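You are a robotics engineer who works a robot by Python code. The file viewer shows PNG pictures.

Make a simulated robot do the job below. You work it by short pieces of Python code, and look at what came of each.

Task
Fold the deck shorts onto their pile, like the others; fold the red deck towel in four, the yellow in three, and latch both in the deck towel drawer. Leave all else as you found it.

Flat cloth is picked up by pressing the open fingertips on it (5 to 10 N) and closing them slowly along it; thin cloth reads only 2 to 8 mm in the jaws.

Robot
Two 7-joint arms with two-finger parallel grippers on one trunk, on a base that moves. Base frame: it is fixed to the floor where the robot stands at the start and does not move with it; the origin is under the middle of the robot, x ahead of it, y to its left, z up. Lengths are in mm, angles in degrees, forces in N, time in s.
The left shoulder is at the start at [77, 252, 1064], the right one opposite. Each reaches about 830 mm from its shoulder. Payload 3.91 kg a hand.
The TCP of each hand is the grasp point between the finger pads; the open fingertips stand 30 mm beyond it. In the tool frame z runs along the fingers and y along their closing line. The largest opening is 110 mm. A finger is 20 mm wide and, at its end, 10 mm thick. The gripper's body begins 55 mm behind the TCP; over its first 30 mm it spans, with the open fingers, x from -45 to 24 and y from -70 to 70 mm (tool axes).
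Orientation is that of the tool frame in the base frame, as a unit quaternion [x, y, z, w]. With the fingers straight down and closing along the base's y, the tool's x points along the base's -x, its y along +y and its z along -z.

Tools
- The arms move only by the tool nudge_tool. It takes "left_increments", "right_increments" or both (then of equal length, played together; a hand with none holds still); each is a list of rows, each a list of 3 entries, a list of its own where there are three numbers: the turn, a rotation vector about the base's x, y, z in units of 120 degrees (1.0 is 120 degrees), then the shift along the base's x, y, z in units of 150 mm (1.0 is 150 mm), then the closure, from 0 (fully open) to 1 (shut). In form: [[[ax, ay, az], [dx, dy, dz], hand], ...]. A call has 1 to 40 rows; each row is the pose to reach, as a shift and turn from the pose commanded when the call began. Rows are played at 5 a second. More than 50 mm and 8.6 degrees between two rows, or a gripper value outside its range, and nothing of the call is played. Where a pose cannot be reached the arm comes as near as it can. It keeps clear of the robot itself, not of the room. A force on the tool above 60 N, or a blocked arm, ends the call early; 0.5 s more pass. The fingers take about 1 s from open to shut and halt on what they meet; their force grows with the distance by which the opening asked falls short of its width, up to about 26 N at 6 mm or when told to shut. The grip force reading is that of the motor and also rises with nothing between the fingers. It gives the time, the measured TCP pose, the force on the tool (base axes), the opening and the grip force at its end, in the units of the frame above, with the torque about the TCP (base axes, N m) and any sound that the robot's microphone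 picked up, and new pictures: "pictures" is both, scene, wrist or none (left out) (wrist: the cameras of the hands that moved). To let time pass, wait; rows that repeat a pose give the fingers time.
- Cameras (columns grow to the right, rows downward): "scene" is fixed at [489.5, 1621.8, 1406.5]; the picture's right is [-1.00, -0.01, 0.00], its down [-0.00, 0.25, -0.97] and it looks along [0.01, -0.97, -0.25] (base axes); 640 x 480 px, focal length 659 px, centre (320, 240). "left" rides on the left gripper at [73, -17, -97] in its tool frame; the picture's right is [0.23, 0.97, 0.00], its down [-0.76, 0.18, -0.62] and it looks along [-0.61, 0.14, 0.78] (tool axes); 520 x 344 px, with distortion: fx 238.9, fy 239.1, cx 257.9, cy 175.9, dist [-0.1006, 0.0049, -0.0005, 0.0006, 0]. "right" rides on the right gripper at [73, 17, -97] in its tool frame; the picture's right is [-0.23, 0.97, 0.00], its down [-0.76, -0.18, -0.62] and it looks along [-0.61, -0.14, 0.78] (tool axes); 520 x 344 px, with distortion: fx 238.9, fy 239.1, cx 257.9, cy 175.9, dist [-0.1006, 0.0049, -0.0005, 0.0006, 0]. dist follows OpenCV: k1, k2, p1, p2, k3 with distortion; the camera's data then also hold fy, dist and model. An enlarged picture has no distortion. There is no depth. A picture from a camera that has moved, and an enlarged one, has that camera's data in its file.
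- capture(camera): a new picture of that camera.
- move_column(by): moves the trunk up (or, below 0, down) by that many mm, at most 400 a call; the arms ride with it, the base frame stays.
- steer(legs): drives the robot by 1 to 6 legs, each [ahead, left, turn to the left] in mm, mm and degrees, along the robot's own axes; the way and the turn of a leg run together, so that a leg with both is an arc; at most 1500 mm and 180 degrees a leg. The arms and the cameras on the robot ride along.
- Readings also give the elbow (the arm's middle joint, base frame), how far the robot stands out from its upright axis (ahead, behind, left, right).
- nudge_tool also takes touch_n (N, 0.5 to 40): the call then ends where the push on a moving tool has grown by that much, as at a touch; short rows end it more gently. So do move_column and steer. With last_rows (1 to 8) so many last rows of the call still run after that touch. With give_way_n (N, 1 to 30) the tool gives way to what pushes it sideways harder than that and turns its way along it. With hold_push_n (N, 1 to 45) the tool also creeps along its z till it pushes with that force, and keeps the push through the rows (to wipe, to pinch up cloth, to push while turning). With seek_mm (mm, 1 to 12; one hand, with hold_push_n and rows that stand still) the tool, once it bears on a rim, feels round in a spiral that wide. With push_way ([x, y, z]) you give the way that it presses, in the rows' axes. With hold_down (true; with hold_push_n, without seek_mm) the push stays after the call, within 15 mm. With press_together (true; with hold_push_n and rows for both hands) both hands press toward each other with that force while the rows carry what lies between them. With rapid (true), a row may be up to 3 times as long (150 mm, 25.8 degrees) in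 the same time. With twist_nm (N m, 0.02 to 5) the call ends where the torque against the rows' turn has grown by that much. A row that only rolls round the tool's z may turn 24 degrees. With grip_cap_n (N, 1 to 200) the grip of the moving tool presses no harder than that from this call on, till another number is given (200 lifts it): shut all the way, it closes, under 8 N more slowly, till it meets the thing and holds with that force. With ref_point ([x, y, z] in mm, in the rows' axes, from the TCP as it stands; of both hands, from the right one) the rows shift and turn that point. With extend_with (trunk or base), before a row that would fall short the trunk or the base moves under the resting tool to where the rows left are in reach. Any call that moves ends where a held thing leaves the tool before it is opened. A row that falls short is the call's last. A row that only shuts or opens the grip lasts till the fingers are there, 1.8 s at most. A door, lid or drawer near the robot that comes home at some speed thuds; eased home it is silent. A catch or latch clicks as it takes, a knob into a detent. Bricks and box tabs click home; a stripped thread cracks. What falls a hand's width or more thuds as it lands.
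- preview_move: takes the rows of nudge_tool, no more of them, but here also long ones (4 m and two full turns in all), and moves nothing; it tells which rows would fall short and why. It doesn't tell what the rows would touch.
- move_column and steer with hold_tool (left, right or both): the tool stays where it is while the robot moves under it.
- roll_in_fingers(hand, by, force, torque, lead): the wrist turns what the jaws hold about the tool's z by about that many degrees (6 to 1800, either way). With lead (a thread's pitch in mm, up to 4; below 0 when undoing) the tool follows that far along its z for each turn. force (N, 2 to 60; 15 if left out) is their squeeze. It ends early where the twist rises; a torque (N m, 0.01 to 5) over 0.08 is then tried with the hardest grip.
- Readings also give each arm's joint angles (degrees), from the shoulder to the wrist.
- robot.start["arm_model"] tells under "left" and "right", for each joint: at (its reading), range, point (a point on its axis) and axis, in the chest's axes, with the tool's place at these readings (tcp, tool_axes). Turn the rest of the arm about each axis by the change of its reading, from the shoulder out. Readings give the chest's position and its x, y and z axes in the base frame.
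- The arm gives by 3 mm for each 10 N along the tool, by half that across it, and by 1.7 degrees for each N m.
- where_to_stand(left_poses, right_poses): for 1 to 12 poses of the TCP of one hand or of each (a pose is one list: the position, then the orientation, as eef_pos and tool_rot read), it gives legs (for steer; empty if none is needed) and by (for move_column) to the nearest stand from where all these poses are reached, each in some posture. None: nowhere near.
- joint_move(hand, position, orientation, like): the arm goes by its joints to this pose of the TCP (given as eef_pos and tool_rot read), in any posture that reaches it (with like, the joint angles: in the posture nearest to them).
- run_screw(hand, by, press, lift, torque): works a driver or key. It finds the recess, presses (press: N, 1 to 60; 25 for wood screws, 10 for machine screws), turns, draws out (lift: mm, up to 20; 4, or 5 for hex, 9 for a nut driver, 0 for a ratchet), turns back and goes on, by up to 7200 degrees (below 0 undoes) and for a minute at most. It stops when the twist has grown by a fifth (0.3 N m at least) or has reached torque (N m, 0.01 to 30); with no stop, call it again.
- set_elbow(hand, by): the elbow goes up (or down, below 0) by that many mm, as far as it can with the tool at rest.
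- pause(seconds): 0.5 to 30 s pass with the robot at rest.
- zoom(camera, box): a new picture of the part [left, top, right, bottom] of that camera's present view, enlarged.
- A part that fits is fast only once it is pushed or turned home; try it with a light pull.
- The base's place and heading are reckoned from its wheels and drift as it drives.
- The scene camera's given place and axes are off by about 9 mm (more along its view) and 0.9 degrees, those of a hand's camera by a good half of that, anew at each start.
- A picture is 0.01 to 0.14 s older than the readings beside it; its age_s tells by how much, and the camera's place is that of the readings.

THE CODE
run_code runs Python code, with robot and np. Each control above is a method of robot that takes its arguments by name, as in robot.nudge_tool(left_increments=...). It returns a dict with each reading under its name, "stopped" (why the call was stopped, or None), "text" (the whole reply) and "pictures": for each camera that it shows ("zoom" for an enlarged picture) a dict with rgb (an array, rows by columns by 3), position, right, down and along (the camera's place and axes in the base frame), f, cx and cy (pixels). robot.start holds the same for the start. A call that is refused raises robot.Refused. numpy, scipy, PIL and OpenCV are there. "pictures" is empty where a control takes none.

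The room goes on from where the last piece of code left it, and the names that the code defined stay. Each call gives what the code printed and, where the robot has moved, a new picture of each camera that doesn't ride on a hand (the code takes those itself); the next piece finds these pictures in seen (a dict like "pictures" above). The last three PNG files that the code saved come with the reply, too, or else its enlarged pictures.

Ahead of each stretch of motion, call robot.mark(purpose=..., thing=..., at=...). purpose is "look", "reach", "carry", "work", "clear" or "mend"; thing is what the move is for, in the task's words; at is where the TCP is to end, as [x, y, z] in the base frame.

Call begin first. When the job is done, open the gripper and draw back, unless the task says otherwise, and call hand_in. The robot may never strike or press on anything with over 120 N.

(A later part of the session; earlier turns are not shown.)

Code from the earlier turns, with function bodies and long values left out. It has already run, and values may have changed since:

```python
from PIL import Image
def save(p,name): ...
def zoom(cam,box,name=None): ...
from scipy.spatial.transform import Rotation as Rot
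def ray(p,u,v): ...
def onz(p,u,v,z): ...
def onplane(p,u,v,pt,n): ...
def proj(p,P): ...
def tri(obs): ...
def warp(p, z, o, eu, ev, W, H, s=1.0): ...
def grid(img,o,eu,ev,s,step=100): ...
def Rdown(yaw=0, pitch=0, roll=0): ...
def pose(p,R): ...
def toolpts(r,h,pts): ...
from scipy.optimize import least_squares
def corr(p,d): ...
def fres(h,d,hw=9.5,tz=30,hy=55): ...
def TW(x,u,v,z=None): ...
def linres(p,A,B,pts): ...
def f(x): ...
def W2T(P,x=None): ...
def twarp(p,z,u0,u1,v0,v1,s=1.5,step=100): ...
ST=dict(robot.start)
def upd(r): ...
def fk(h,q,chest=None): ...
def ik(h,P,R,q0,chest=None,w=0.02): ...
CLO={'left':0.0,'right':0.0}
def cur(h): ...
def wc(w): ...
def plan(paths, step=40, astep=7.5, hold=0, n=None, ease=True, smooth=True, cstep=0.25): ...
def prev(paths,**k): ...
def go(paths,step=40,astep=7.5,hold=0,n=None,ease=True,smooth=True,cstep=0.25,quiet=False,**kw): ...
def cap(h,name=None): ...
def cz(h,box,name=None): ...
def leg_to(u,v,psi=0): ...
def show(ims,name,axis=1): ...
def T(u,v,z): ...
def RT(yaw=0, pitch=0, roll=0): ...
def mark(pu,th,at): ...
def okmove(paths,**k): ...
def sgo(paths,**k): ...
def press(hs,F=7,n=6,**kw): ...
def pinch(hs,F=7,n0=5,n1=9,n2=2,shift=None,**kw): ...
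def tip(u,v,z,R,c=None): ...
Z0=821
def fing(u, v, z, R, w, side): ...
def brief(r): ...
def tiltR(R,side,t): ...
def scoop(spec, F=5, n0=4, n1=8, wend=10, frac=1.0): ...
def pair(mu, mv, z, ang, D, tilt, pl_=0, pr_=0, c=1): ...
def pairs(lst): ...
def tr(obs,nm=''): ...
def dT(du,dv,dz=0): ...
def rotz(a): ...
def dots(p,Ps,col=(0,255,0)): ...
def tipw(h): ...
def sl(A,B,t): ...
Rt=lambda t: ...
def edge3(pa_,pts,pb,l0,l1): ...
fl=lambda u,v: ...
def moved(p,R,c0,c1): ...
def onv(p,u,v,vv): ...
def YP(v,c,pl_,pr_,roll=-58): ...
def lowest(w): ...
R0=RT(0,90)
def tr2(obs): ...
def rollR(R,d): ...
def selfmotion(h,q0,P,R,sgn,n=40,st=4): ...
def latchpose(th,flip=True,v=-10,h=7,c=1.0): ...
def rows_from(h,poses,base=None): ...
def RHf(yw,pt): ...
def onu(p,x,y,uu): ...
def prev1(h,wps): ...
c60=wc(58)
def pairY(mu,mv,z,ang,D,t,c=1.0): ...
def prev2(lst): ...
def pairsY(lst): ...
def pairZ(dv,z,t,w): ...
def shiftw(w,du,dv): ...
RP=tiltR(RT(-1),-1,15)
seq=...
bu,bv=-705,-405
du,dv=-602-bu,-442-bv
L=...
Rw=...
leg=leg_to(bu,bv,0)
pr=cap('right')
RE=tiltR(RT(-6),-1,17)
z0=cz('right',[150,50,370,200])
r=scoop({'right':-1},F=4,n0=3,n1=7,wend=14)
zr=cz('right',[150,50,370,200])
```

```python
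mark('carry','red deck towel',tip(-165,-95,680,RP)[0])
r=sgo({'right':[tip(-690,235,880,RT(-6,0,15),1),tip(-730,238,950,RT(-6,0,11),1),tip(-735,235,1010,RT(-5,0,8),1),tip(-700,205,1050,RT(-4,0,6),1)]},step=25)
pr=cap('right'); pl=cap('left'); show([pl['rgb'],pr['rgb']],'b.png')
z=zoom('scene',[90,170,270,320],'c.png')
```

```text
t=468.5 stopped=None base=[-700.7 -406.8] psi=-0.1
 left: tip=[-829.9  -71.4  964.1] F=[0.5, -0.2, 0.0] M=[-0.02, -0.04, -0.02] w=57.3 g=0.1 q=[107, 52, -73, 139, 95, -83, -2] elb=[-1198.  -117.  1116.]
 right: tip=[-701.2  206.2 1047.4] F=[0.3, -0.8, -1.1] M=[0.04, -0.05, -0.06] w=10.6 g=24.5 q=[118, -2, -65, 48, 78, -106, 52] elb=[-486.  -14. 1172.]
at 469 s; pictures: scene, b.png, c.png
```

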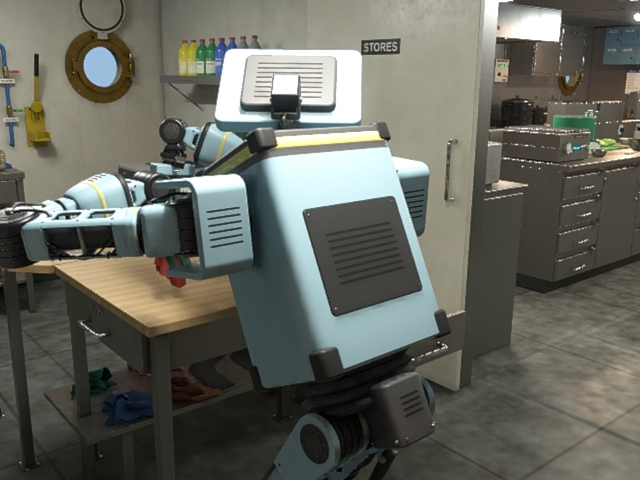

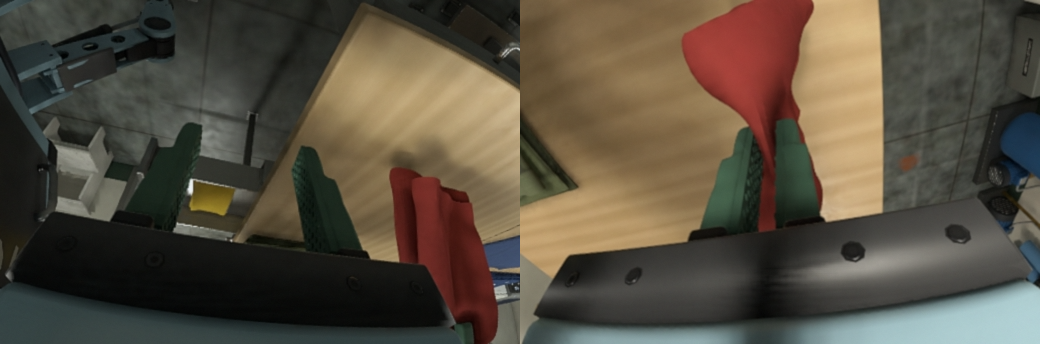

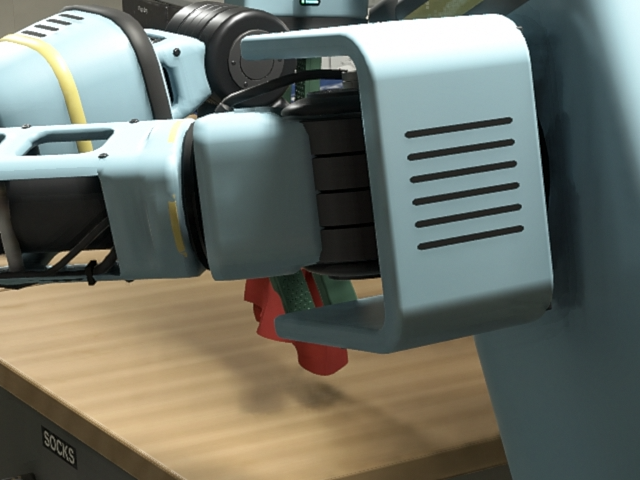

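```python
r=sgo({'right':[tip(-600,70,1055,RT(-3,0,6),1),tip(-470,-65,1045,RT(-2,0,6),1),tip(-360,-98,1000,RT(-1.3,0,6),1),tip(-325,-100,940,RT(-1.3,0,6),1)]},step=30)
pr=cap('right'); pl=cap('left'); show([pl['rgb'],pr['rgb']],'b.png')
zl=cz('left',[130,130,330,270],'a.png')
```

```text
t=476.4 stopped=None base=[-700.7 -406.8] psi=-0.1
 left: tip=[-829.8  -71.6  964.2] F=[-0.1, -0.3, 0.1] M=[0.03, 0.01, -0.01] w=57.3 g=0.0 q=[108, 52, -73, 139, 95, -83, -2] elb=[-1196.  -115.  1113.]
 right: tip=[-322.8 -101.5  941.1] F=[-0.4, -0.2, -0.5] M=[0.07, -0.01, -0.1] w=10.6 g=24.4 q=[100, 96, -70, 138, 98, -86, 44] elb=[-115. -348. 1154.]
at 477 s; pictures: scene, b.png, a.png
```

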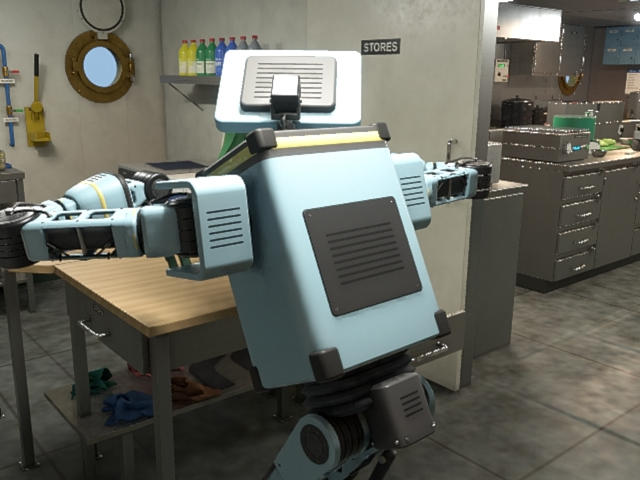

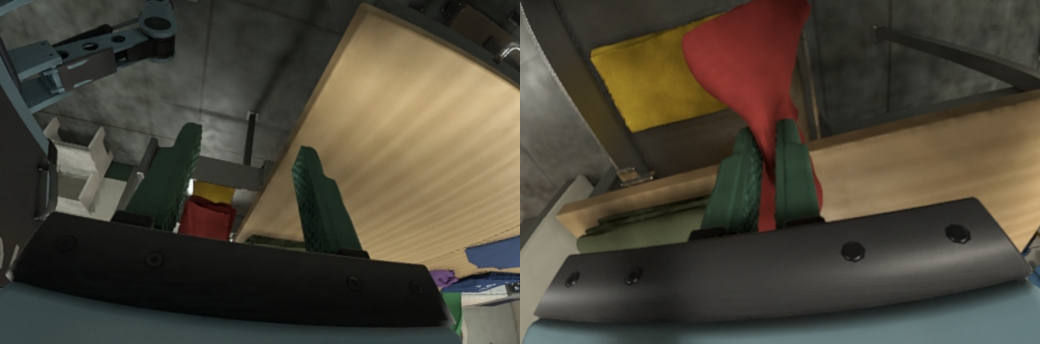

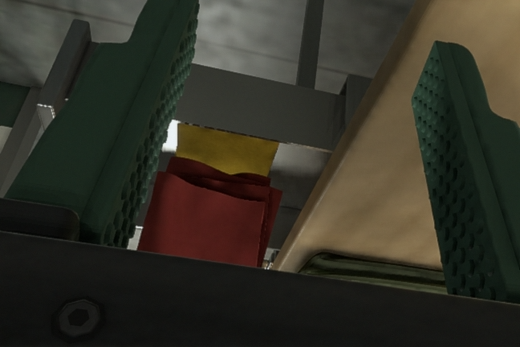

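```python
for x,y in ((160,172),(265,200),(171,158),(281,190),(178,122),(279,141)): print((x,y),[np.round(onu(zl,x,y,uu)).tolist() for uu in (-360,-335,-310)])
show([twarp(pr,662,-420,0,-300,50,1.0,50),twarp(pr,728,-420,0,-300,50,1.0,50)],'c.png')
```

```text
(160, 172) [[-360.0, -162.0, 781.0], [-335.0, -166.0, 769.0], [-310.0, -169.0, 757.0]]
(265, 200) [[-360.0, -45.0, 793.0], [-335.0, -43.0, 782.0], [-310.0, -42.0, 770.0]]
(171, 158) [[-360.0, -155.0, 762.0], [-335.0, -158.0, 749.0], [-310.0, -161.0, 736.0]]
(281, 190) [[-360.0, -29.0, 778.0], [-335.0, -27.0, 766.0], [-310.0, -24.0, 754.0]]
(178, 122) [[-360.0, -158.0, 714.0], [-335.0, -161.0, 700.0], [-310.0, -164.0, 685.0]]
(279, 141) [[-360.0, -39.0, 716.0], [-335.0, -37.0, 701.0], [-310.0, -35.0, 686.0]]
at 477 s; pictures: c.png
```

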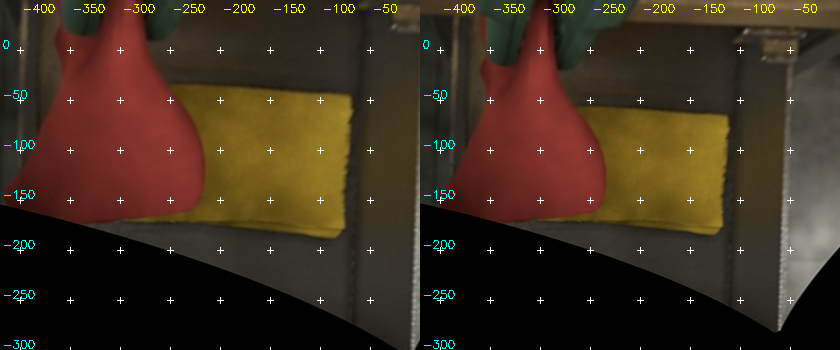

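```python
def RPt(t): return tiltR(RT(-3),-1,t)
r=sgo({'right':[tip(-326,-101,885,RPt(6),1),tip(-322,-101,858,RPt(6),1),tip(-290,-103,836,RPt(8),1),tip(-250,-105,792,RPt(12),1),tip(-200,-108,736,RPt(16),1),tip(-166,-110,697,RPt(19),1),tip(-158,-110,685,RPt(20),1)]},step=15)
pr=cap('right'); pl=cap('left'); show([pl['rgb'],pr['rgb']],'b.png')
zl=cz('left',[130,130,330,270],'a.png')
```

```text
t=483.3 stopped=None base=[-700.7 -406.8] psi=-0.1
 left: tip=[-829.9  -71.5  964.2] F=[-0.2, 0.3, 1.2] M=[0.01, -0.02, -0.01] w=57.3 g=0.1 q=[108, 52, -73, 139, 95, -83, -2] elb=[-1195.  -115.  1119.]
 right: tip=[-157.9 -109.2  685. ] F=[0.2, -0.4, 0.8] M=[-0.06, 0.04, 0.0] w=10.4 g=23.6 q=[79, 90, -100, 89, 119, -45, -19] elb=[-117. -323. 1118.]
at 483 s; pictures: scene, b.png, a.png
```

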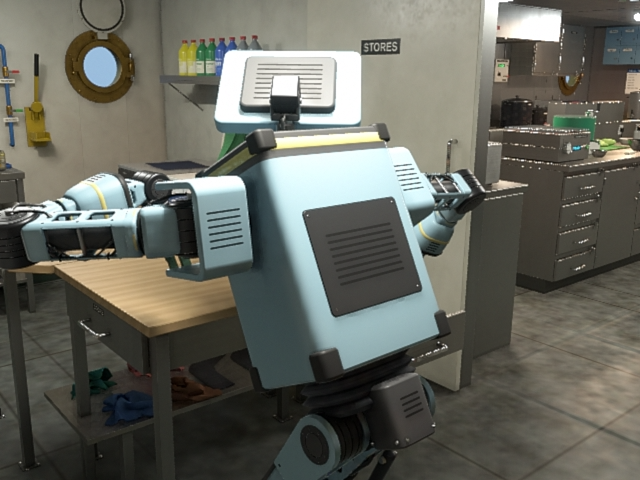

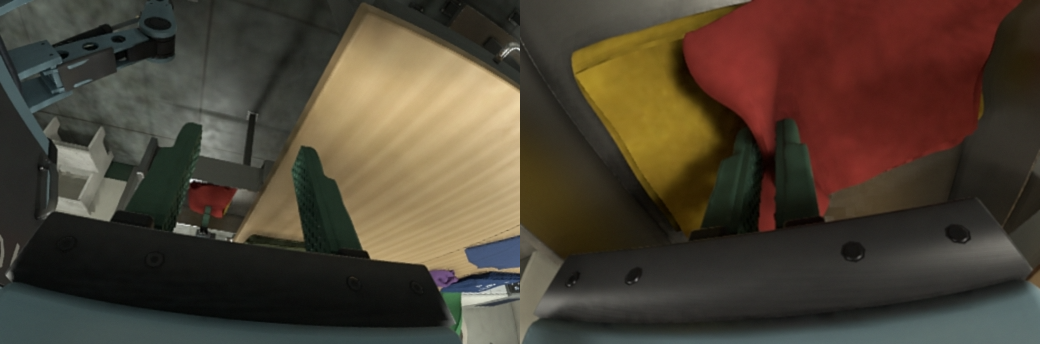

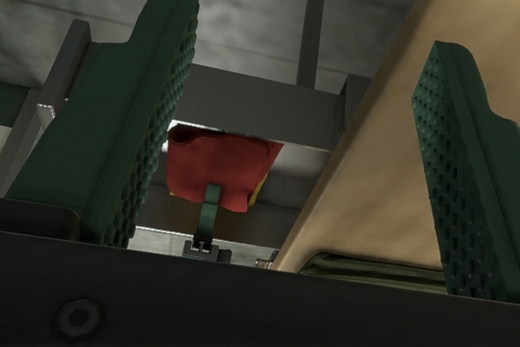

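```python
mark('clear','red deck towel',tip(-170,-115,800,RPt(10))[0])
r=sgo({'right':[tip(-157,-110,689,RPt(20),wc(28)),tip(-151,-110,694,RPt(20),wc(60)),tip(-142,-110,720,RPt(18),wc(70)),tip(-160,-112,790,RPt(10),wc(70))]},step=20,cstep=0.09)
pr=cap('right'); pl=cap('left'); show([pl['rgb'],pr['rgb']],'b.png')
zl=cz('left',[160,150,280,250],'a.png')
show([twarp(pr,680,-420,0,-300,50,1.0,50),twarp(pr,660,-420,0,-300,50,1.0,50)],'c.png')
```

```text
t=486.3 stopped=None base=[-700.7 -406.8] psi=-0.1
 left: tip=[-829.9  -71.5  964. ] F=[-0.8, 0.9, 0.1] M=[0.03, -0.01, 0.03] w=57.3 g=0.0 q=[107, 52, -73, 139, 94, -83, -2] elb=[-1198.  -117.  1116.]
 right: tip=[-161.2 -112.8  788.8] F=[0.6, -0.5, 0.1] M=[-0.01, 0.01, -0.02] w=69.8 g=0.1 q=[88, 102, -92, 109, 97, -59, 5] elb=[-118. -386. 1161.]
at 486 s; pictures: scene, b.png, a.png, c.png
```

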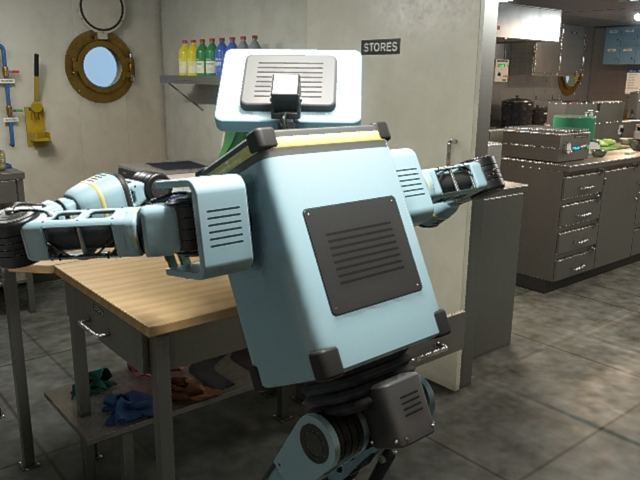

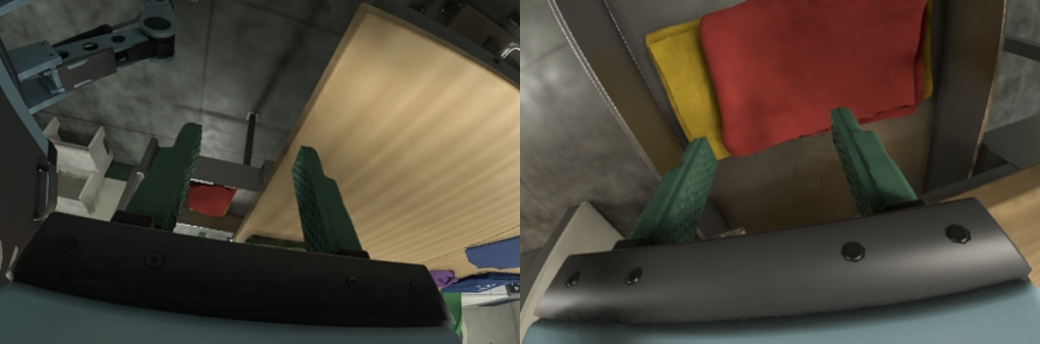

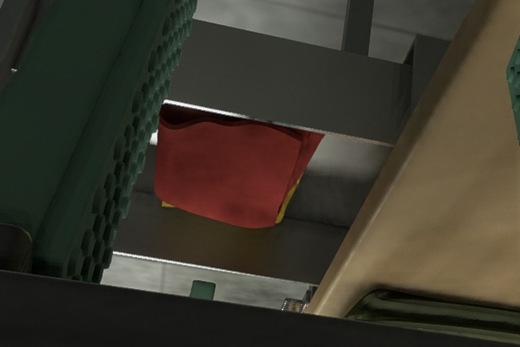

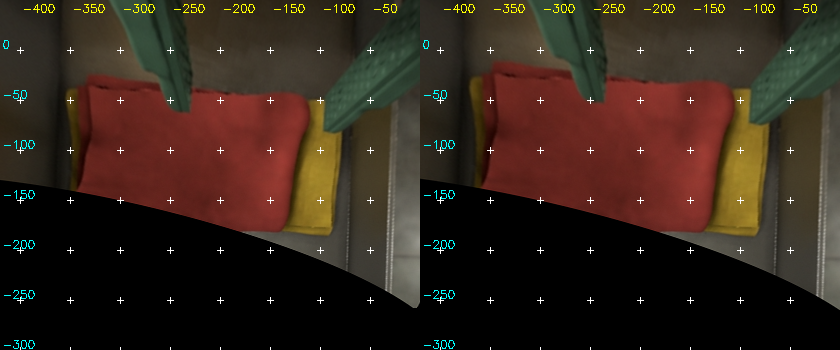

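```python
z=cz('right',[290,0,440,130],'a.png')
RH2=RHf(15,15)
wp=[tip(-140,-200,810,RT(25,12,12),wc(45)),tip(-130,-320,805,RT(60,35,15),wc(20)),tip(-170,-365,765,RHf(20,32),1),tip(-215,-335,728,RHf(15,18),1)]
rest=[tip(-215,-300,722,RH2,1),tip(-210,-150,722,RH2,1),tip(-208,-2,722,RH2,1),tip(-190,-50,735,RHf(8,8),wc(20)),latchpose(90,True,-45,7,wc(24)),latchpose(90,True,-11,7),latchpose(45,True,-11,7),latchpose(0,True,-11,7)]
print(okmove({'right':wp},step=40)); print(prev1('right',wp+rest))
q=np.array(ST['right_joint angles'],float)
for w in wp+rest:
    q,e1,e2=ik('right',w[0],w[1],q); print(np.round(q),round(e1,1),round(e2,1))
```

```text
(False, 'right hand would fall short: row 13, 14, 15, 16, 17, 18, 19, 20, 21 (row 13: joint 2, 7 at its end (1 is at the shoulder); short by 4.0 mm and 2.0 degrees; another posture of the arm reaches the last pose; with extend_with the robot looks for a place from which the rows are in reach)', 21)
right hand would fall short: row 3, 4, 5, 6, 7, 8, 9, 10, 11, 12 (row 3: joint 2, 7 at its end (1 is at the shoulder); short by 55.0 mm and 40.0 degrees; another posture of the arm reaches the last pose; with extend_with the robot looks for a place from which the rows are in reach)
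[  97.  123. -105.  117.  103.  -48.  -41.] 0.0 0.0
[ 100.  145. -124.  111.  145.  -38. -138.] 0.0 0.0
[ 107.  145. -132.  112.  126.  -36. -170.] 39.7 28.5
[ 113.  145. -145.  119.  122.  -17. -170.] 44.9 35.6
[ 119.  145. -145.  117.  123.  -20. -170.] 42.7 34.2
[ 143.  145. -145.  109.  122.  -31. -170.] 27.7 18.3
[ 168.  145. -145.   99.  110.  -45. -164.] 61.7 11.5
[ 160.  145. -145.  101.  122.  -35. -170.] 44.3 15.9
[ 164.  145. -145.   97.  127.  -23. -170.] 19.5 17.4
[ 168.  145. -145.   95.  125.  -25. -170.] 23.3 15.4
[ 165.  145. -145.  104.   82.  -15. -170.] 37.0 22.4
[ 168.  145. -145.   88.  -33.   33. -105.] 34.8 9.0
at 486 s; pictures: scene, a.png
```

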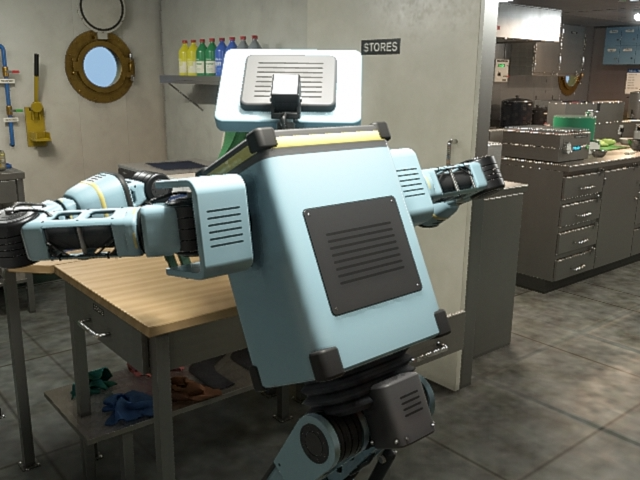

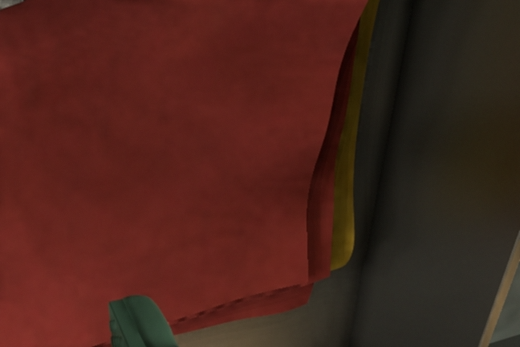

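```python
def Rg(yw,pt,rl): return Rot.from_euler('z',yw,degrees=True)*RT(0,pt)*Rot.from_euler('z',rl,degrees=True)
def cand(yw,pt,rl):
    wp=[tip(-160,-200,810,Rg(yw*0.3,pt*0.25,rl*0.2),wc(45)),tip(-170,-320,805,Rg(yw*0.7,pt*0.6,rl*0.5),wc(20)),tip(-200,-360,765,Rg(yw,pt*0.9,rl*0.8),1),tip(-215,-335,728,Rg(yw,pt,rl),1)]
    rest=[tip(-215,-300,722,Rg(yw,pt,rl),1),tip(-210,-150,722,Rg(yw,pt,rl),1),tip(-208,-2,722,Rg(yw,pt,rl),1),tip(-190,-50,735,Rg(yw/2,(pt+90)/2,(rl+90)/2),wc(20)),latchpose(90,False,-45,7,wc(24)),latchpose(90,False,-11,7),latchpose(45,False,-11,7),latchpose(0,False,-11,7)]
    return wp,rest
for yw,pt,rl in ((0,50,0),(0,70,0),(0,70,45),(0,60,90),(-20,60,45),(20,60,45)):
    wp,rest=cand(yw,pt,rl)
    print(yw,pt,rl,okmove({'right':wp},step=40)[1][:200],'|',prev1('right',wp+rest)[:250])
wp,rest=cand(0,70,45)
q=np.array(ST['right_joint angles'],float)
for w in wp+rest:
    q,e1,e2=ik('right',w[0],w[1],q); print(np.round(q),round(e1,1),round(e2,1))
```

```text
0 50 0 right hand would fall short: row 8, 9, 10, 11 (row 8: joint 2, 5 at its end (1 is at the shoulder); short by 27.0 mm and 5.0 degrees; another posture of the arm reaches the last pose; with extend_with | right hand would fall short: row 3, 4, 5, 6, 7, 8, 9, 10, 11, 12 (row 3: joint 2, 5 at its end (1 is at the shoulder); short by 52.0 mm and 12.0 degrees; another posture of the arm reaches the last pose; with extend_with the robot looks for a place f
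0 70 0 right hand would fall short: row 7, 8, 9, 10, 11, 12 (row 7: joint 2, 5 at its end (1 is at the shoulder); short by 17.0 mm and 4.0 degrees; another posture of the arm reaches the last pose; with exte | every row is in reach
0 70 45 right hand would fall short: row 7, 8, 9, 10, 11, 12, 13 (row 7: joint 2, 5 at its end (1 is at the shoulder); short by 10.0 mm and 3.0 degrees; another posture of the arm reaches the last pose; with  | every row is in reach
0 60 90 right hand would fall short: row 9, 10, 11, 12, 13, 14, 15, 16 (row 9: joint 2, 5 at its end (1 is at the shoulder); short by 14.0 mm and 6.0 degrees; another posture of the arm reaches the last pose; | every row is in reach
-20 60 45 right hand would fall short: row 9, 10, 11, 12, 13, 14 (row 9: joint 2, 7 at its end (1 is at the shoulder); short by 18.0 mm and 6.0 degrees; another posture of the arm reaches the last pose; with ex | right hand would fall short: row 2, 3, 4, 5, 6, 7, 8, 9, 10, 11, 12 (row 2: joint 2 at its end (1 is at the shoulder); short by 16.0 mm and 4.0 degrees; another posture of the arm reaches the last pose; with extend_with the robot looks for a place fr
20 60 45 right hand would fall short: row 8, 9, 10, 11, 12 (row 8: joint 2, 5 at its end (1 is at the shoulder); short by 10.0 mm and 3.0 degrees; another posture of the arm reaches the last pose; with extend_ | right hand would fall short: row 3, 4, 5, 6, 7, 8, 9, 10, 11, 12 (row 3: joint 2, 5 at its end (1 is at the shoulder); short by 45.0 mm and 13.0 degrees; another posture of the arm reaches the last pose; with extend_with the robot looks for a place f
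[  94.  127. -107.  130.   74.  -37.   16.] 0.0 0.0
[  79.  137. -135.  125.   53.   25.   29.] 0.0 0.0
[  40.   84. -145.  107.   90.  104.   15.] 0.0 0.0
[  37.   74. -140.  100.   95.  111.   23.] 0.0 0.0
[  43.   76. -139.  102.   95.  104.   23.] 0.0 0.0
[  59.   85. -127.  109.   99.   76.   22.] 0.0 0.0
[  72.   81. -117.  104.  110.   55.   19.] 0.0 0.0
[  65.   81. -120.  100.  100.   73.   49.] 0.0 0.0
[  64.   82. -120.   84.   94.   82.   89.] 0.0 0.0
[  67.   80. -118.   82.   95.   77.   89.] 0.0 0.0
[  67.   79. -119.   81.   95.   78.   45.] 0.0 0.0
[  67.   79. -120.   79.   95.   78.    1.] 0.0 0.0
at 486 s; pictures: scene
```

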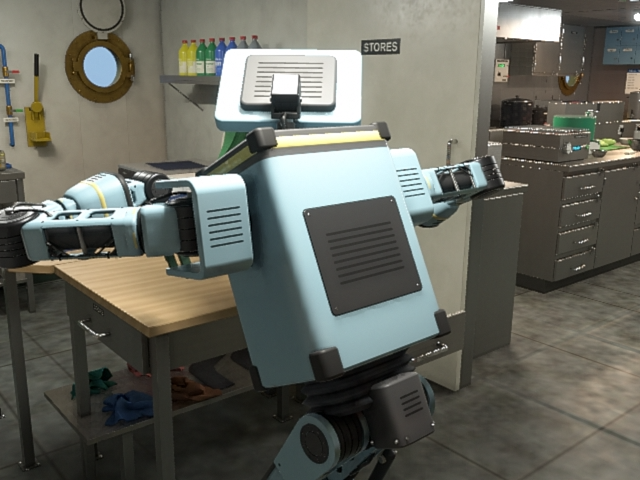

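```python
q0=np.array(ST['right_joint angles'],float)
def jpath(q0,q1,n=8,c0=None,c1=1.0):
    out=[]; p0,R0_,_=fk('right',q0); pm,Rm=cur('right'); dp=pm-p0
    for s_ in np.linspace(0,1,n+1)[1:]:
        p,R,pts=fk('right',q0+(q1-q0)*s_); out.append((p+dp*(1-s_),R,CLO['right']+(c1-CLO['right'])*s_))
    return out
for yw,pt,rl,z_ in ((0,60,45,790),(15,60,45,790),(25,60,45,790),(15,70,90,790),(0,45,30,800)):
    wE=tip(-200,-350,z_,Rg(yw,pt,rl),1)
    qE,e1,e2=ik('right',wE[0],wE[1],[50,85,-130,110,90,80,20])
    jp=jpath(q0,qE)
    print((yw,pt,rl),np.round(qE),round(e1,1),[np.round(W2T(p+30*R.apply([0,0,1]))).astype(int).tolist() for p,R,c in jp]); print('   ',okmove({'right':jp},step=40)[1][:200])
```

```text
(0, 60, 45) [  41.   94. -141.  114.   85.   94.   24.] 0.0 [[-174, -117, 738], [-187, -133, 700], [-198, -158, 677], [-207, -191, 668], [-212, -229, 676], [-213, -269, 699], [-209, -310, 738], [-200, -350, 790]]
    every row is in reach
(15, 60, 45) [  41.   98. -137.  107.   71.   87.   26.] 0.0 [[-159, -119, 740], [-160, -135, 703], [-163, -160, 679], [-169, -193, 670], [-178, -230, 677], [-187, -271, 700], [-196, -311, 738], [-200, -350, 790]]
    right hand would fall short: row 6, 7, 8, 10, 11, 12 (row 6: joint 3 at its end (1 is at the shoulder); short by 10.0 mm and 2.0 degrees; another posture of the arm reaches the last pose; with extend_
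(25, 60, 45) [  40.   99. -133.  103.   62.   84.   28.] 0.0 [[-150, -118, 742], [-143, -133, 706], [-141, -157, 683], [-145, -189, 674], [-156, -226, 680], [-171, -267, 701], [-187, -309, 738], [-200, -350, 790]]
    right hand would fall short: row 6, 10, 11 (row 6: joint 3 at its end (1 is at the shoulder); short by 16.0 mm and 3.0 degrees; another posture of the arm reaches the last pose; with extend_with the r
(15, 70, 90) [  39.   88. -141.  100.   74.  104.   70.] 0.0 [[-162, -110, 734], [-163, -121, 692], [-167, -143, 666], [-175, -175, 655], [-184, -214, 663], [-193, -259, 689], [-200, -305, 732], [-200, -350, 790]]
    right hand would fall short: row 7, 8, 9, 10, 11, 12, 13, 14, 15 (row 7: joint 3 at its end (1 is at the shoulder); short by 24.0 mm and 7.0 degrees; another posture of the arm reaches the last pose; 
(0, 45, 30) [  37.  110. -130.  125.   84.   69.   10.] 0.0 [[-170, -131, 748], [-180, -157, 718], [-189, -188, 700], [-197, -222, 695], [-203, -256, 703], [-206, -290, 724], [-205, -322, 757], [-200, -350, 800]]
    every row is in reach
at 486 s; pictures: scene
```

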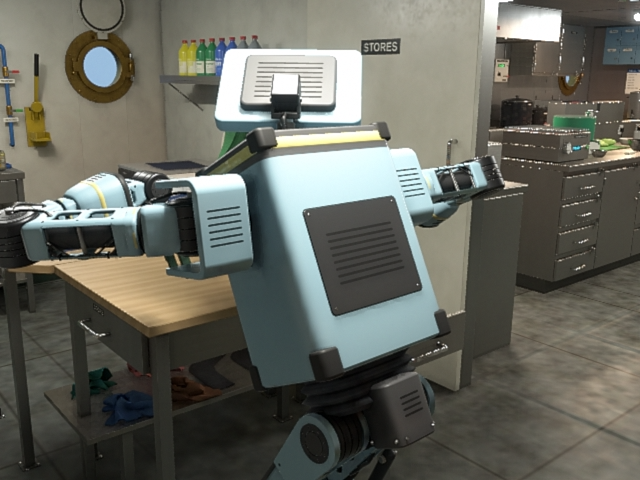

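```python
def jpath2(q0,q1,tips,c1=1.0):
    out=[]; n=len(tips); qs=[]
    for k,t in enumerate(tips):
        s_=(k+1)/n; qr=q0+(q1-q0)*s_; Pt=T(*t)
        def f(q4):
            p,R,_=fk('right',np.r_[q4,qr[4:]]); return np.r_[p+30*R.apply([0,0,1])-Pt,(q4-qr[:4])*0.05]
        s=least_squares(f,qr[:4]); q=np.r_[s.x,qr[4:]]; R=fk('right',q)[1]
        out.append(tip(*t,R,CLO['right']+(c1-CLO['right'])*s_)); qs.append(q)
    return out,qs
best=None
for yw,pt,rl in ((0,60,45),(0,45,30),(-10,60,45),(-15,55,60),(0,60,0)):
    wE=tip(-205,-355,785,Rg(yw,pt,rl),1)
    qE,e1,e2=ik('right',wE[0],wE[1],[50,85,-130,110,90,80,20])
    tips=[(-165,-135,792),(-172,-165,795),(-180,-200,797),(-188,-240,798),(-195,-280,798),(-200,-320,795),(-205,-355,785)]
    jp,qs=jpath2(q0,qE,tips)
    R2=Rg(yw*0.5,65,rl)
    full=jp+[tip(-212,-350,745,R2,1),tip(-215,-322,724,R2,1)]
    print((yw,pt,rl),[np.round(q).astype(int).tolist() for q in qs]); print('   ',okmove({'right':full},step=40)[1:])
    print('   low',[np.round(lowest(w)[0]).astype(int).tolist() for w in full])
```

```text
(0, 60, 45) [[83, 112, -96, 118, 95, -37, 8], [75, 120, -101, 124, 94, -15, 10], [68, 123, -109, 128, 92, 8, 13], [60, 122, -118, 130, 90, 30, 15], [52, 117, -126, 129, 89, 52, 18], [46, 107, -135, 124, 87, 74, 20], [40, 92, -141, 113, 86, 96, 23]]
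    ('right hand would fall short: row 9, 10, 11, 12, 13, 14 (row 9: joint 2 at its end (1 is at the shoulder); short by 29.0 mm and 6.0 degrees; another posture of the arm reaches the last pose; with extend_with the robot looks for a place from which the rows are in reach)', 14)
   low [[-88, -189, 854], [-102, -238, 845], [-178, -345, 829], [-205, -387, 814], [-229, -425, 800], [-244, -462, 784], [-245, -496, 758], [-252, -488, 705], [-255, -460, 684]]
(0, 45, 30) [[83, 111, -95, 117, 95, -41, 5], [76, 119, -99, 124, 94, -22, 6], [68, 124, -104, 128, 92, -3, 6], [60, 125, -111, 131, 91, 15, 7], [52, 123, -119, 131, 89, 34, 7], [45, 117, -126, 129, 87, 52, 8], [39, 106, -132, 123, 86, 71, 8]]
    ('right hand would fall short: row 8, 9, 10, 11, 12, 13, 14 (row 8: joint 2 at its end (1 is at the shoulder); short by 19.0 mm and 2.0 degrees; another posture of the arm reaches the last pose; with extend_with the robot looks for a place from which the rows are in reach)', 14)
   low [[-86, -182, 857], [-97, -227, 852], [-158, -340, 843], [-179, -384, 833], [-199, -427, 823], [-213, -467, 811], [-220, -503, 790], [-227, -491, 699], [-230, -463, 678]]
(-10, 60, 45) [[82, 113, -96, 118, 97, -36, 7], [75, 120, -101, 124, 96, -13, 10], [67, 123, -109, 129, 96, 10, 12], [59, 122, -118, 131, 95, 33, 15], [51, 115, -127, 131, 95, 56, 17], [44, 104, -135, 127, 95, 79, 20], [38, 89, -141, 118, 94, 102, 22]]
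    ('right hand would fall short: row 11, 12, 13, 14 (row 11: joint 2, 3 at its end (1 is at the shoulder); short by 44.0 mm and 7.0 degrees; another posture of the arm reaches the last pose; with extend_with the robot looks for a place from which the rows are in reach)', 14)
   low [[-88, -190, 853], [-104, -241, 843], [-186, -346, 827], [-217, -385, 813], [-245, -420, 800], [-264, -454, 785], [-269, -486, 758], [-264, -484, 705], [-267, -456, 684]]
(-15, 55, 60) [[83, 112, -96, 117, 97, -37, 10], [76, 120, -101, 124, 97, -15, 14], [68, 123, -109, 129, 97, 7, 19], [60, 123, -118, 132, 97, 29, 24], [53, 117, -126, 133, 98, 51, 28], [46, 108, -135, 130, 98, 73, 33], [41, 93, -141, 124, 98, 96, 38]]
    ('every row is in reach', 16)
   low [[-90, -192, 853], [-108, -245, 842], [-132, -297, 830], [-160, -347, 819], [-188, -392, 808], [-209, -432, 796], [-220, -466, 774], [-212, -459, 715], [-215, -431, 694]]
(0, 60, 0) [[83, 112, -96, 118, 95, -37, 1], [75, 120, -101, 124, 94, -15, -3], [68, 123, -109, 128, 92, 8, -7], [60, 122, -118, 130, 90, 30, -11], [52, 117, -126, 129, 89, 52, -15], [46, 107, -135, 124, 87, 74, -18], [40, 92, -141, 113, 86, 96, -22]]
    ('every row is in reach', 13)
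   low [[-84, -181, 856], [-129, -298, 846], [-144, -341, 828], [-160, -385, 814], [-172, -427, 800], [-176, -466, 784], [-167, -496, 757], [-174, -488, 705], [-177, -460, 684]]
at 486 s; pictures: scene
```

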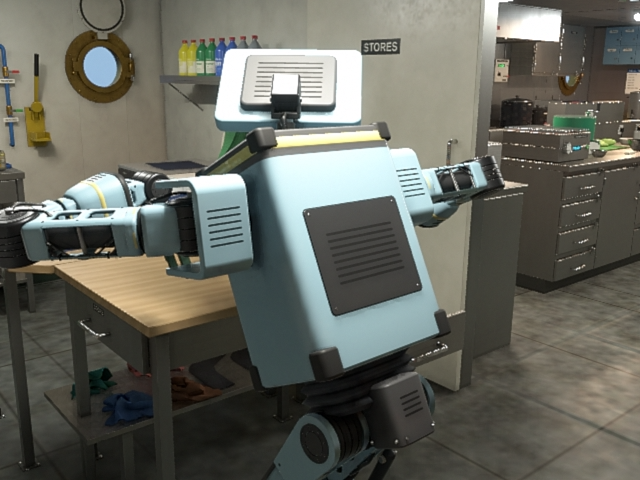

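```python
yw,pt,rl=(-15,55,60)
wE=tip(-205,-355,785,Rg(yw,pt,rl),1); qE,e1,e2=ik('right',wE[0],wE[1],[50,85,-130,110,90,80,20])
jp,qs=jpath2(q0,qE,tips); R2=Rg(yw*0.5,65,rl)
full=jp+[tip(-212,-350,745,R2,1),tip(-215,-322,724,R2,1)]
a_=plan({'right':full},step=40)['right_increments']
rest=[tip(-214,-200,724,R2,1),tip(-211,-100,724,R2,1),tip(-209,0,724,R2,1),tip(-180,-50,740,Rg(-3,80,78),wc(20)),latchpose(90,False,-45,7,wc(24)),latchpose(90,False,-11,7),latchpose(45,False,-11,7),latchpose(0,False,-11,7),latchpose(0,False,-90,7)]
t_=robot.preview_move(right_increments=a_+rows_from('right',rest))['text']; print(t_)
if t_.startswith('every'):
    mark('reach','deck towel drawer',full[-1][0])
    r=sgo({'right':full},step=40)
    pr=cap('right'); pl=cap('left'); show([pl['rgb'],pr['rgb']],'b.png')
```

```text
every row is in reach
t=492.7 stopped=None base=[-700.7 -406.8] psi=-0.1
 left: tip=[-829.8  -71.6  964.2] F=[0.0, 0.9, 0.4] M=[-0.01, -0.05, 0.0] w=57.3 g=0.1 q=[108, 52, -73, 139, 95, -83, -2] elb=[-1195.  -117.  1116.]
 right: tip=[-215.3 -322.   726.5] F=[-0.5, 0.7, 0.5] M=[0.01, 0.02, 0.0] w=0.0 g=20.1 q=[13, 81, -107, 109, 96, 99, 36] elb=[-124. -372. 1065.]
at 493 s; pictures: scene, b.png
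```

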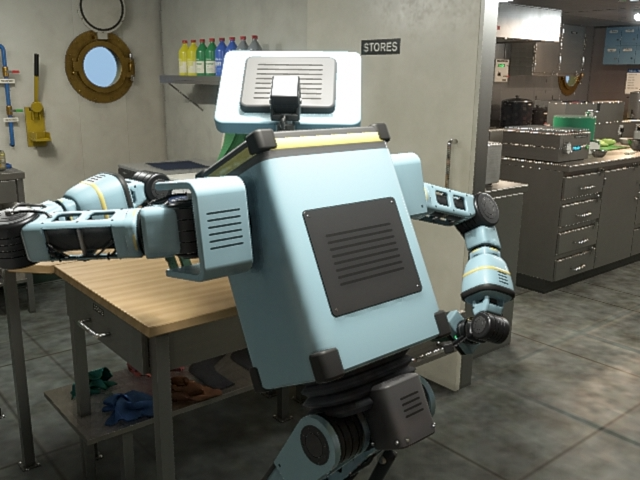

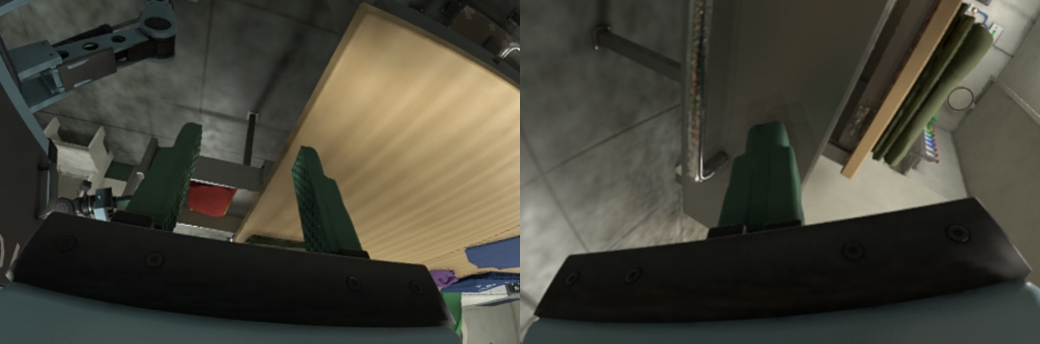

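```python
mark('work','deck towel drawer',tip(-209,-3,724,R2)[0])
r=sgo({'right':[tip(-215,-298,724,R2,1)]},step=8,touch_n=15,quiet=True); print(r['stopped'],ST['right_ft_force'])
r=sgo({'right':[tip(-210,-40,724,R2,1)]},step=16)
pr=cap('right'); pl=cap('left'); show([pl['rgb'],pr['rgb']],'b.png')
```

```text
None [-1.1, 2.3, 2.7]
t=498.2 stopped=None base=[-700.7 -406.8] psi=-0.1
 left: tip=[-829.6  -71.6  964.3] F=[1.1, -0.6, 0.2] M=[-0.03, 0.0, -0.03] w=57.3 g=0.1 q=[108, 52, -73, 139, 95, -83, -2] elb=[-1195.  -117.  1116.]
 right: tip=[-208.9  -40.   722.2] F=[-3.4, 0.6, 0.6] M=[0.01, 0.02, -0.11] w=0.0 g=20.5 q=[36, 85, -81, 113, 120, 56, 23] elb=[-120. -329. 1086.]
at 498 s; pictures: scene, b.png
```

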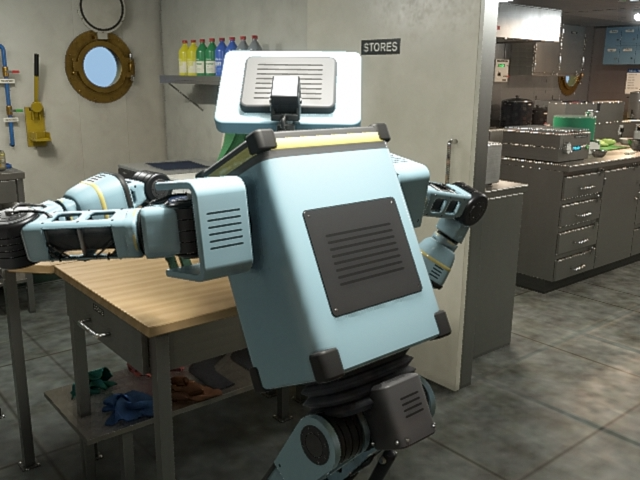

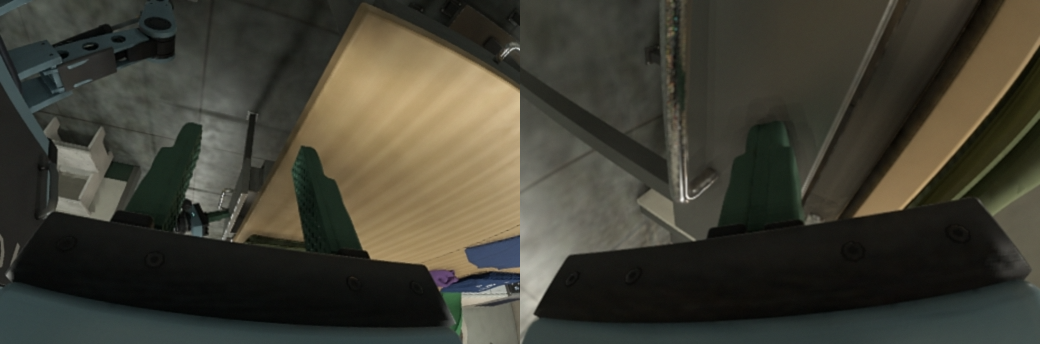

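```python
r=sgo({'right':[tip(-208,14,723,R2,1)]},step=4,touch_n=12)
pr=cap('right'); pl=cap('left'); show([pl['rgb'],pr['rgb']],'b.png')
```

```text
t=501.4 stopped=stopped in row 14 (right hand): the force on the tool changed by as much as was asked; the commanded pose now lies on the row's line, as far along as the tool got base=[-700.6 -406.8] psi=-0.1
 left: tip=[-829.8  -72.   964.4] F=[0.2, 0.0, 0.4] M=[0.02, 0.02, 0.01] w=57.3 g=0.0 q=[108, 52, -73, 139, 95, -83, -2] elb=[-1195.  -117.  1116.]
 right: tip=[-209.8   -4.3  722.5] F=[-3.8, 3.7, -0.4] M=[-0.02, 0.01, -0.09] w=0.0 g=20.3 q=[39, 83, -77, 111, 126, 51, 18] elb=[-121. -323. 1075.] 
 heard: thud | stopped in row 14 (right hand): the force on the tool changed by as much as was asked; the commanded pose now lies on the row's line, as far along as the tool got
at 501 s; pictures: scene, b.png
```

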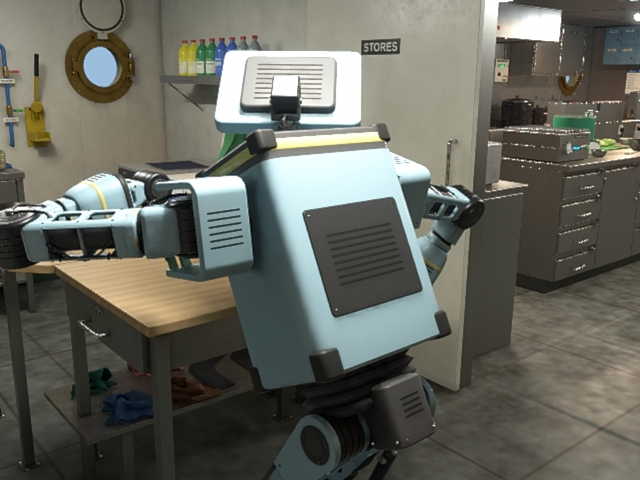

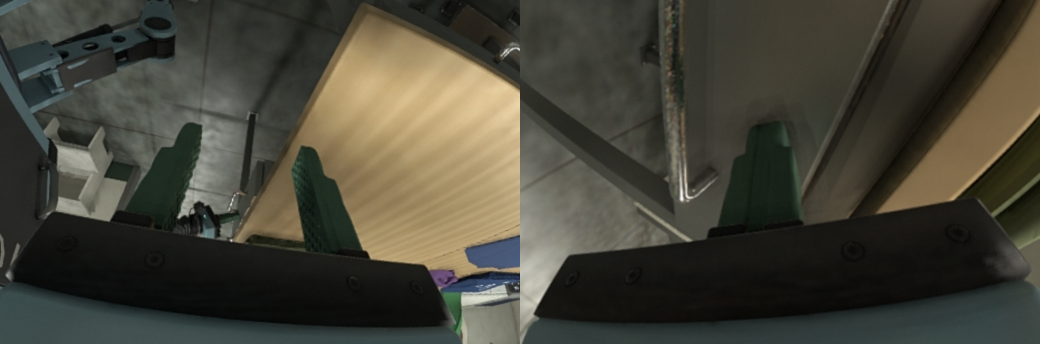

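```python
mark('reach','latch of the deck towel drawer',latchpose(90,False,-11,7)[0])
r=sgo({'right':[tip(-205,-35,728,Rg(-6,69,64),1),tip(-160,-70,752,Rg(-2,83,82),wc(20)),latchpose(90,False,-62,7,wc(26))]},step=30)
aa=cz('right',[150,40,370,200],'a.png'); pr=cap('right','b.png')
```

```text
t=503.6 stopped=None base=[-700.7 -406.8] psi=-0.1
 left: tip=[-829.9  -71.5  964.2] F=[0.5, 0.9, 0.6] M=[-0.04, -0.04, -0.06] w=57.3 g=0.0 q=[108, 52, -73, 139, 95, -83, -2] elb=[-1195.  -117.  1116.]
 right: tip=[-99.2 -60.2 772.5] F=[-0.3, 0.1, -0.1] M=[0.0, -0.02, -0.03] w=25.9 g=0.0 q=[28, 83, -81, 84, 89, 80, 89] elb=[-124. -340. 1072.]
at 504 s; pictures: scene, a.png, b.png
```

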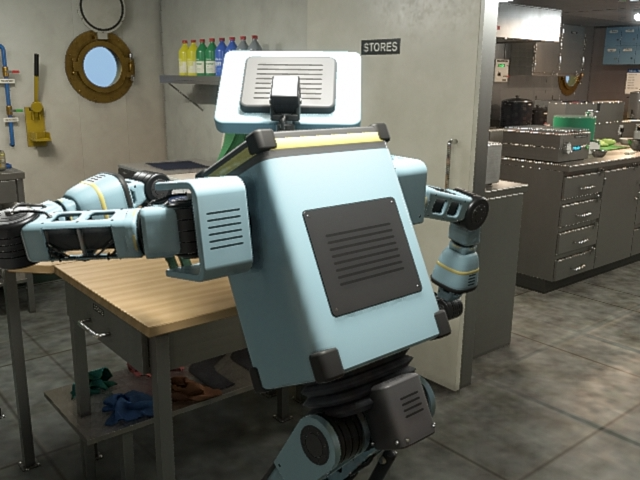

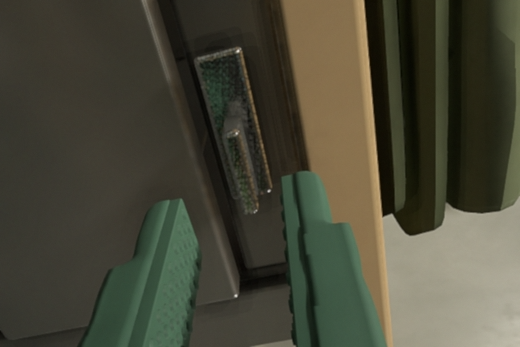

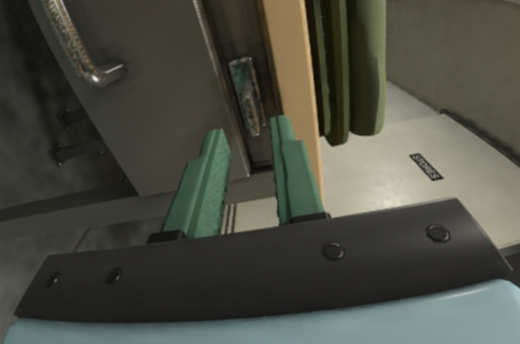

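```python
for nm,(x,y),vs in (('wL',(233,133),(-30,-26,-22)),('wR',(252,211),(-30,-26,-22)),('wbase',(234,103),(-9,-5,-1)),('tLb',(197,58),(-9,-5,-1)),('tLt',(241,48),(-9,-5,-1)),('tRt',(270,191),(-9,-5,-1)),('drw',(236,296),(-6,-2,2))):
    print(nm,[np.round(onv(aa,x,y,v_),1).tolist() for v_ in vs])
```

```text
wL [[-114.4, -30.0, 772.7], [-113.0, -26.0, 772.2], [-111.6, -22.0, 771.8]]
wR [[-86.4, -30.0, 772.2], [-84.3, -26.0, 771.8], [-82.3, -22.0, 771.3]]
wbase [[-117.2, -9.0, 773.2], [-116.1, -5.0, 772.9], [-114.9, -1.0, 772.5]]
tLb [[-133.7, -9.0, 765.1], [-132.9, -5.0, 764.5], [-132.2, -1.0, 763.9]]
tLt [[-133.3, -9.0, 779.7], [-132.5, -5.0, 779.5], [-131.8, -1.0, 779.3]]
tRt [[-82.2, -9.0, 778.5], [-80.3, -5.0, 778.2], [-78.4, -1.0, 777.9]]
drw [[-33.4, -6.0, 752.4], [-30.3, -2.0, 751.6], [-27.3, 2.0, 750.7]]
at 504 s; pictures: none, as the robot has not moved
```

```python
PIV=(-90.3,772.0)
r=sgo({'right':[latchpose(90,False,-30,7,wc(24))]},step=20,quiet=True)
r=sgo({'right':[latchpose(90,False,-12,7,wc(20))]},step=9,touch_n=4,quiet=True); print(r['stopped'])
r=sgo({'right':[latchpose(90,False,-12,7,1.0)]},n=3,hold=2)
aa=cz('right',[150,40,370,200],'a.png')
if 4<ST['right_gripper_width']<9:
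    mark('work','latch of the deck towel drawer',latchpose(0,False)[0])
    r=sgo({'right':[latchpose(t,False,-12,7) for t in (70,50,30,12,-2)]},astep=6,twist_nm=0.45)
    p,R=cur('right'); print(np.degrees((R0.inv()*R).as_rotvec()))
    a=cz('right',[150,40,370,200]); Image.fromarray(np.ascontiguousarray(a['rgb'][::-1,::-1]).astype(np.uint8)).save('b.png')
```

```text
None
t=506.8 stopped=None base=[-700.7 -406.8] psi=-0.1
 left: tip=[-829.9  -71.7  964.2] F=[0.3, -0.2, -0.1] M=[0.0, -0.02, -0.03] w=57.3 g=0.0 q=[108, 52, -73, 139, 95, -83, -2] elb=[-1195.  -117.  1116.]
 right: tip=[-98.5 -11.2 773.2] F=[0.0, 2.6, 0.6] M=[-0.1, -0.02, 0.03] w=5.7 g=26.2 q=[32, 82, -77, 82, 88, 71, 89] elb=[-124. -326. 1063.] 
 
t=510.9 stopped=stopped in row 17 (right hand): the torque grew by the amount asked; the commanded pose is now the measured one base=[-700.6 -406.8] psi=-0.1
 left: tip=[-829.8  -71.6  964.2] F=[0.6, -0.2, 0.1] M=[-0.03, 0.02, -0.01] w=57.3 g=0.1 q=[108, 52, -73, 139, 95, -83, -2] elb=[-1195.  -115.  1114.]
 right: tip=[-91.7 -12.3 765.5] F=[0.7, 2.1, 0.5] M=[0.14, -0.24, -0.37] w=5.9 g=25.9 q=[34, 80, -78, 81, 89, 72, -1] elb=[-125. -330. 1058.] 
 stopped in row 17 (right hand): the torque grew by the amount asked; the commanded pose is now the measured one
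[ 1.5  0.  -0.1]
at 511 s; pictures: scene, a.png, b.png
```

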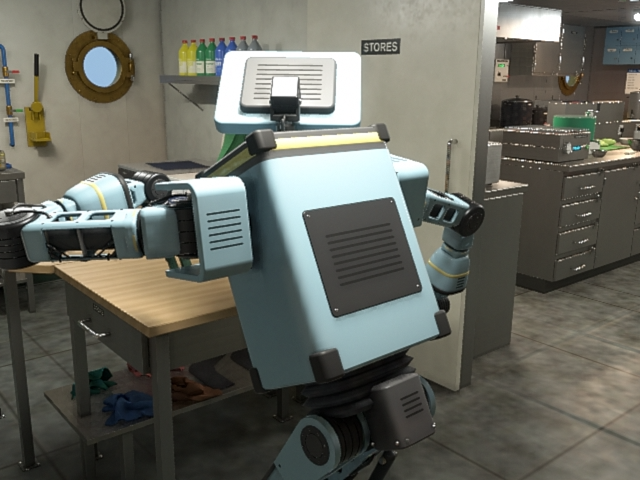

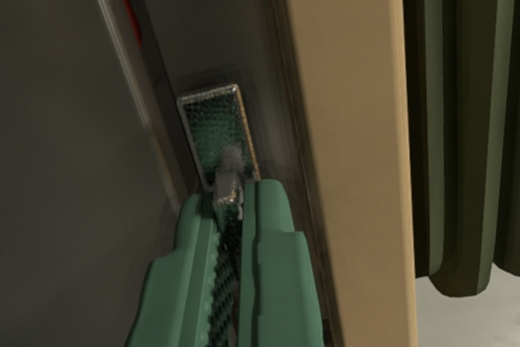

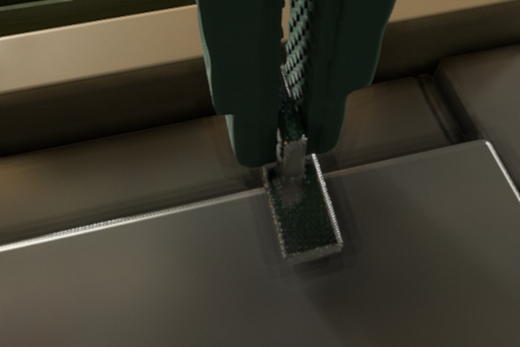

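```python
wE=tip(-110,-160,790,RT(0,80),wc(60))
mark('clear','latch of the deck towel drawer',wE[0])
r=sgo({'right':[(None,None,wc(24))]},n=1,quiet=True)
r=sgo({'right':[tip(-92,-50,766,R0,wc(30)),wE]},step=35)
pr=cap('right'); pl=cap('left')
a=cz('right',[130,0,420,200]); show([np.ascontiguousarray(a['rgb'][::-1,::-1]).astype(np.uint8),np.ascontiguousarray(pr['rgb'][::-1,::-1]).astype(np.uint8)],'b.png')
zl=cz('left',[190,150,400,280],'a.png')
```

```text
t=513.1 stopped=None base=[-700.7 -406.8] psi=-0.1
 left: tip=[-829.9  -71.6  964.2] F=[-0.3, 0.9, -1.5] M=[0.0, -0.03, -0.02] w=57.3 g=0.1 q=[108, 52, -73, 139, 95, -83, -2] elb=[-1195.  -115.  1114.]
 right: tip=[-110.  -159.8  789.3] F=[0.3, 0.4, 0.1] M=[-0.01, -0.01, 0.0] w=60.1 g=0.1 q=[18, 94, -88, 99, 90, 86, -5] elb=[-114. -345. 1135.]
at 513 s; pictures: scene, b.png, a.png
```

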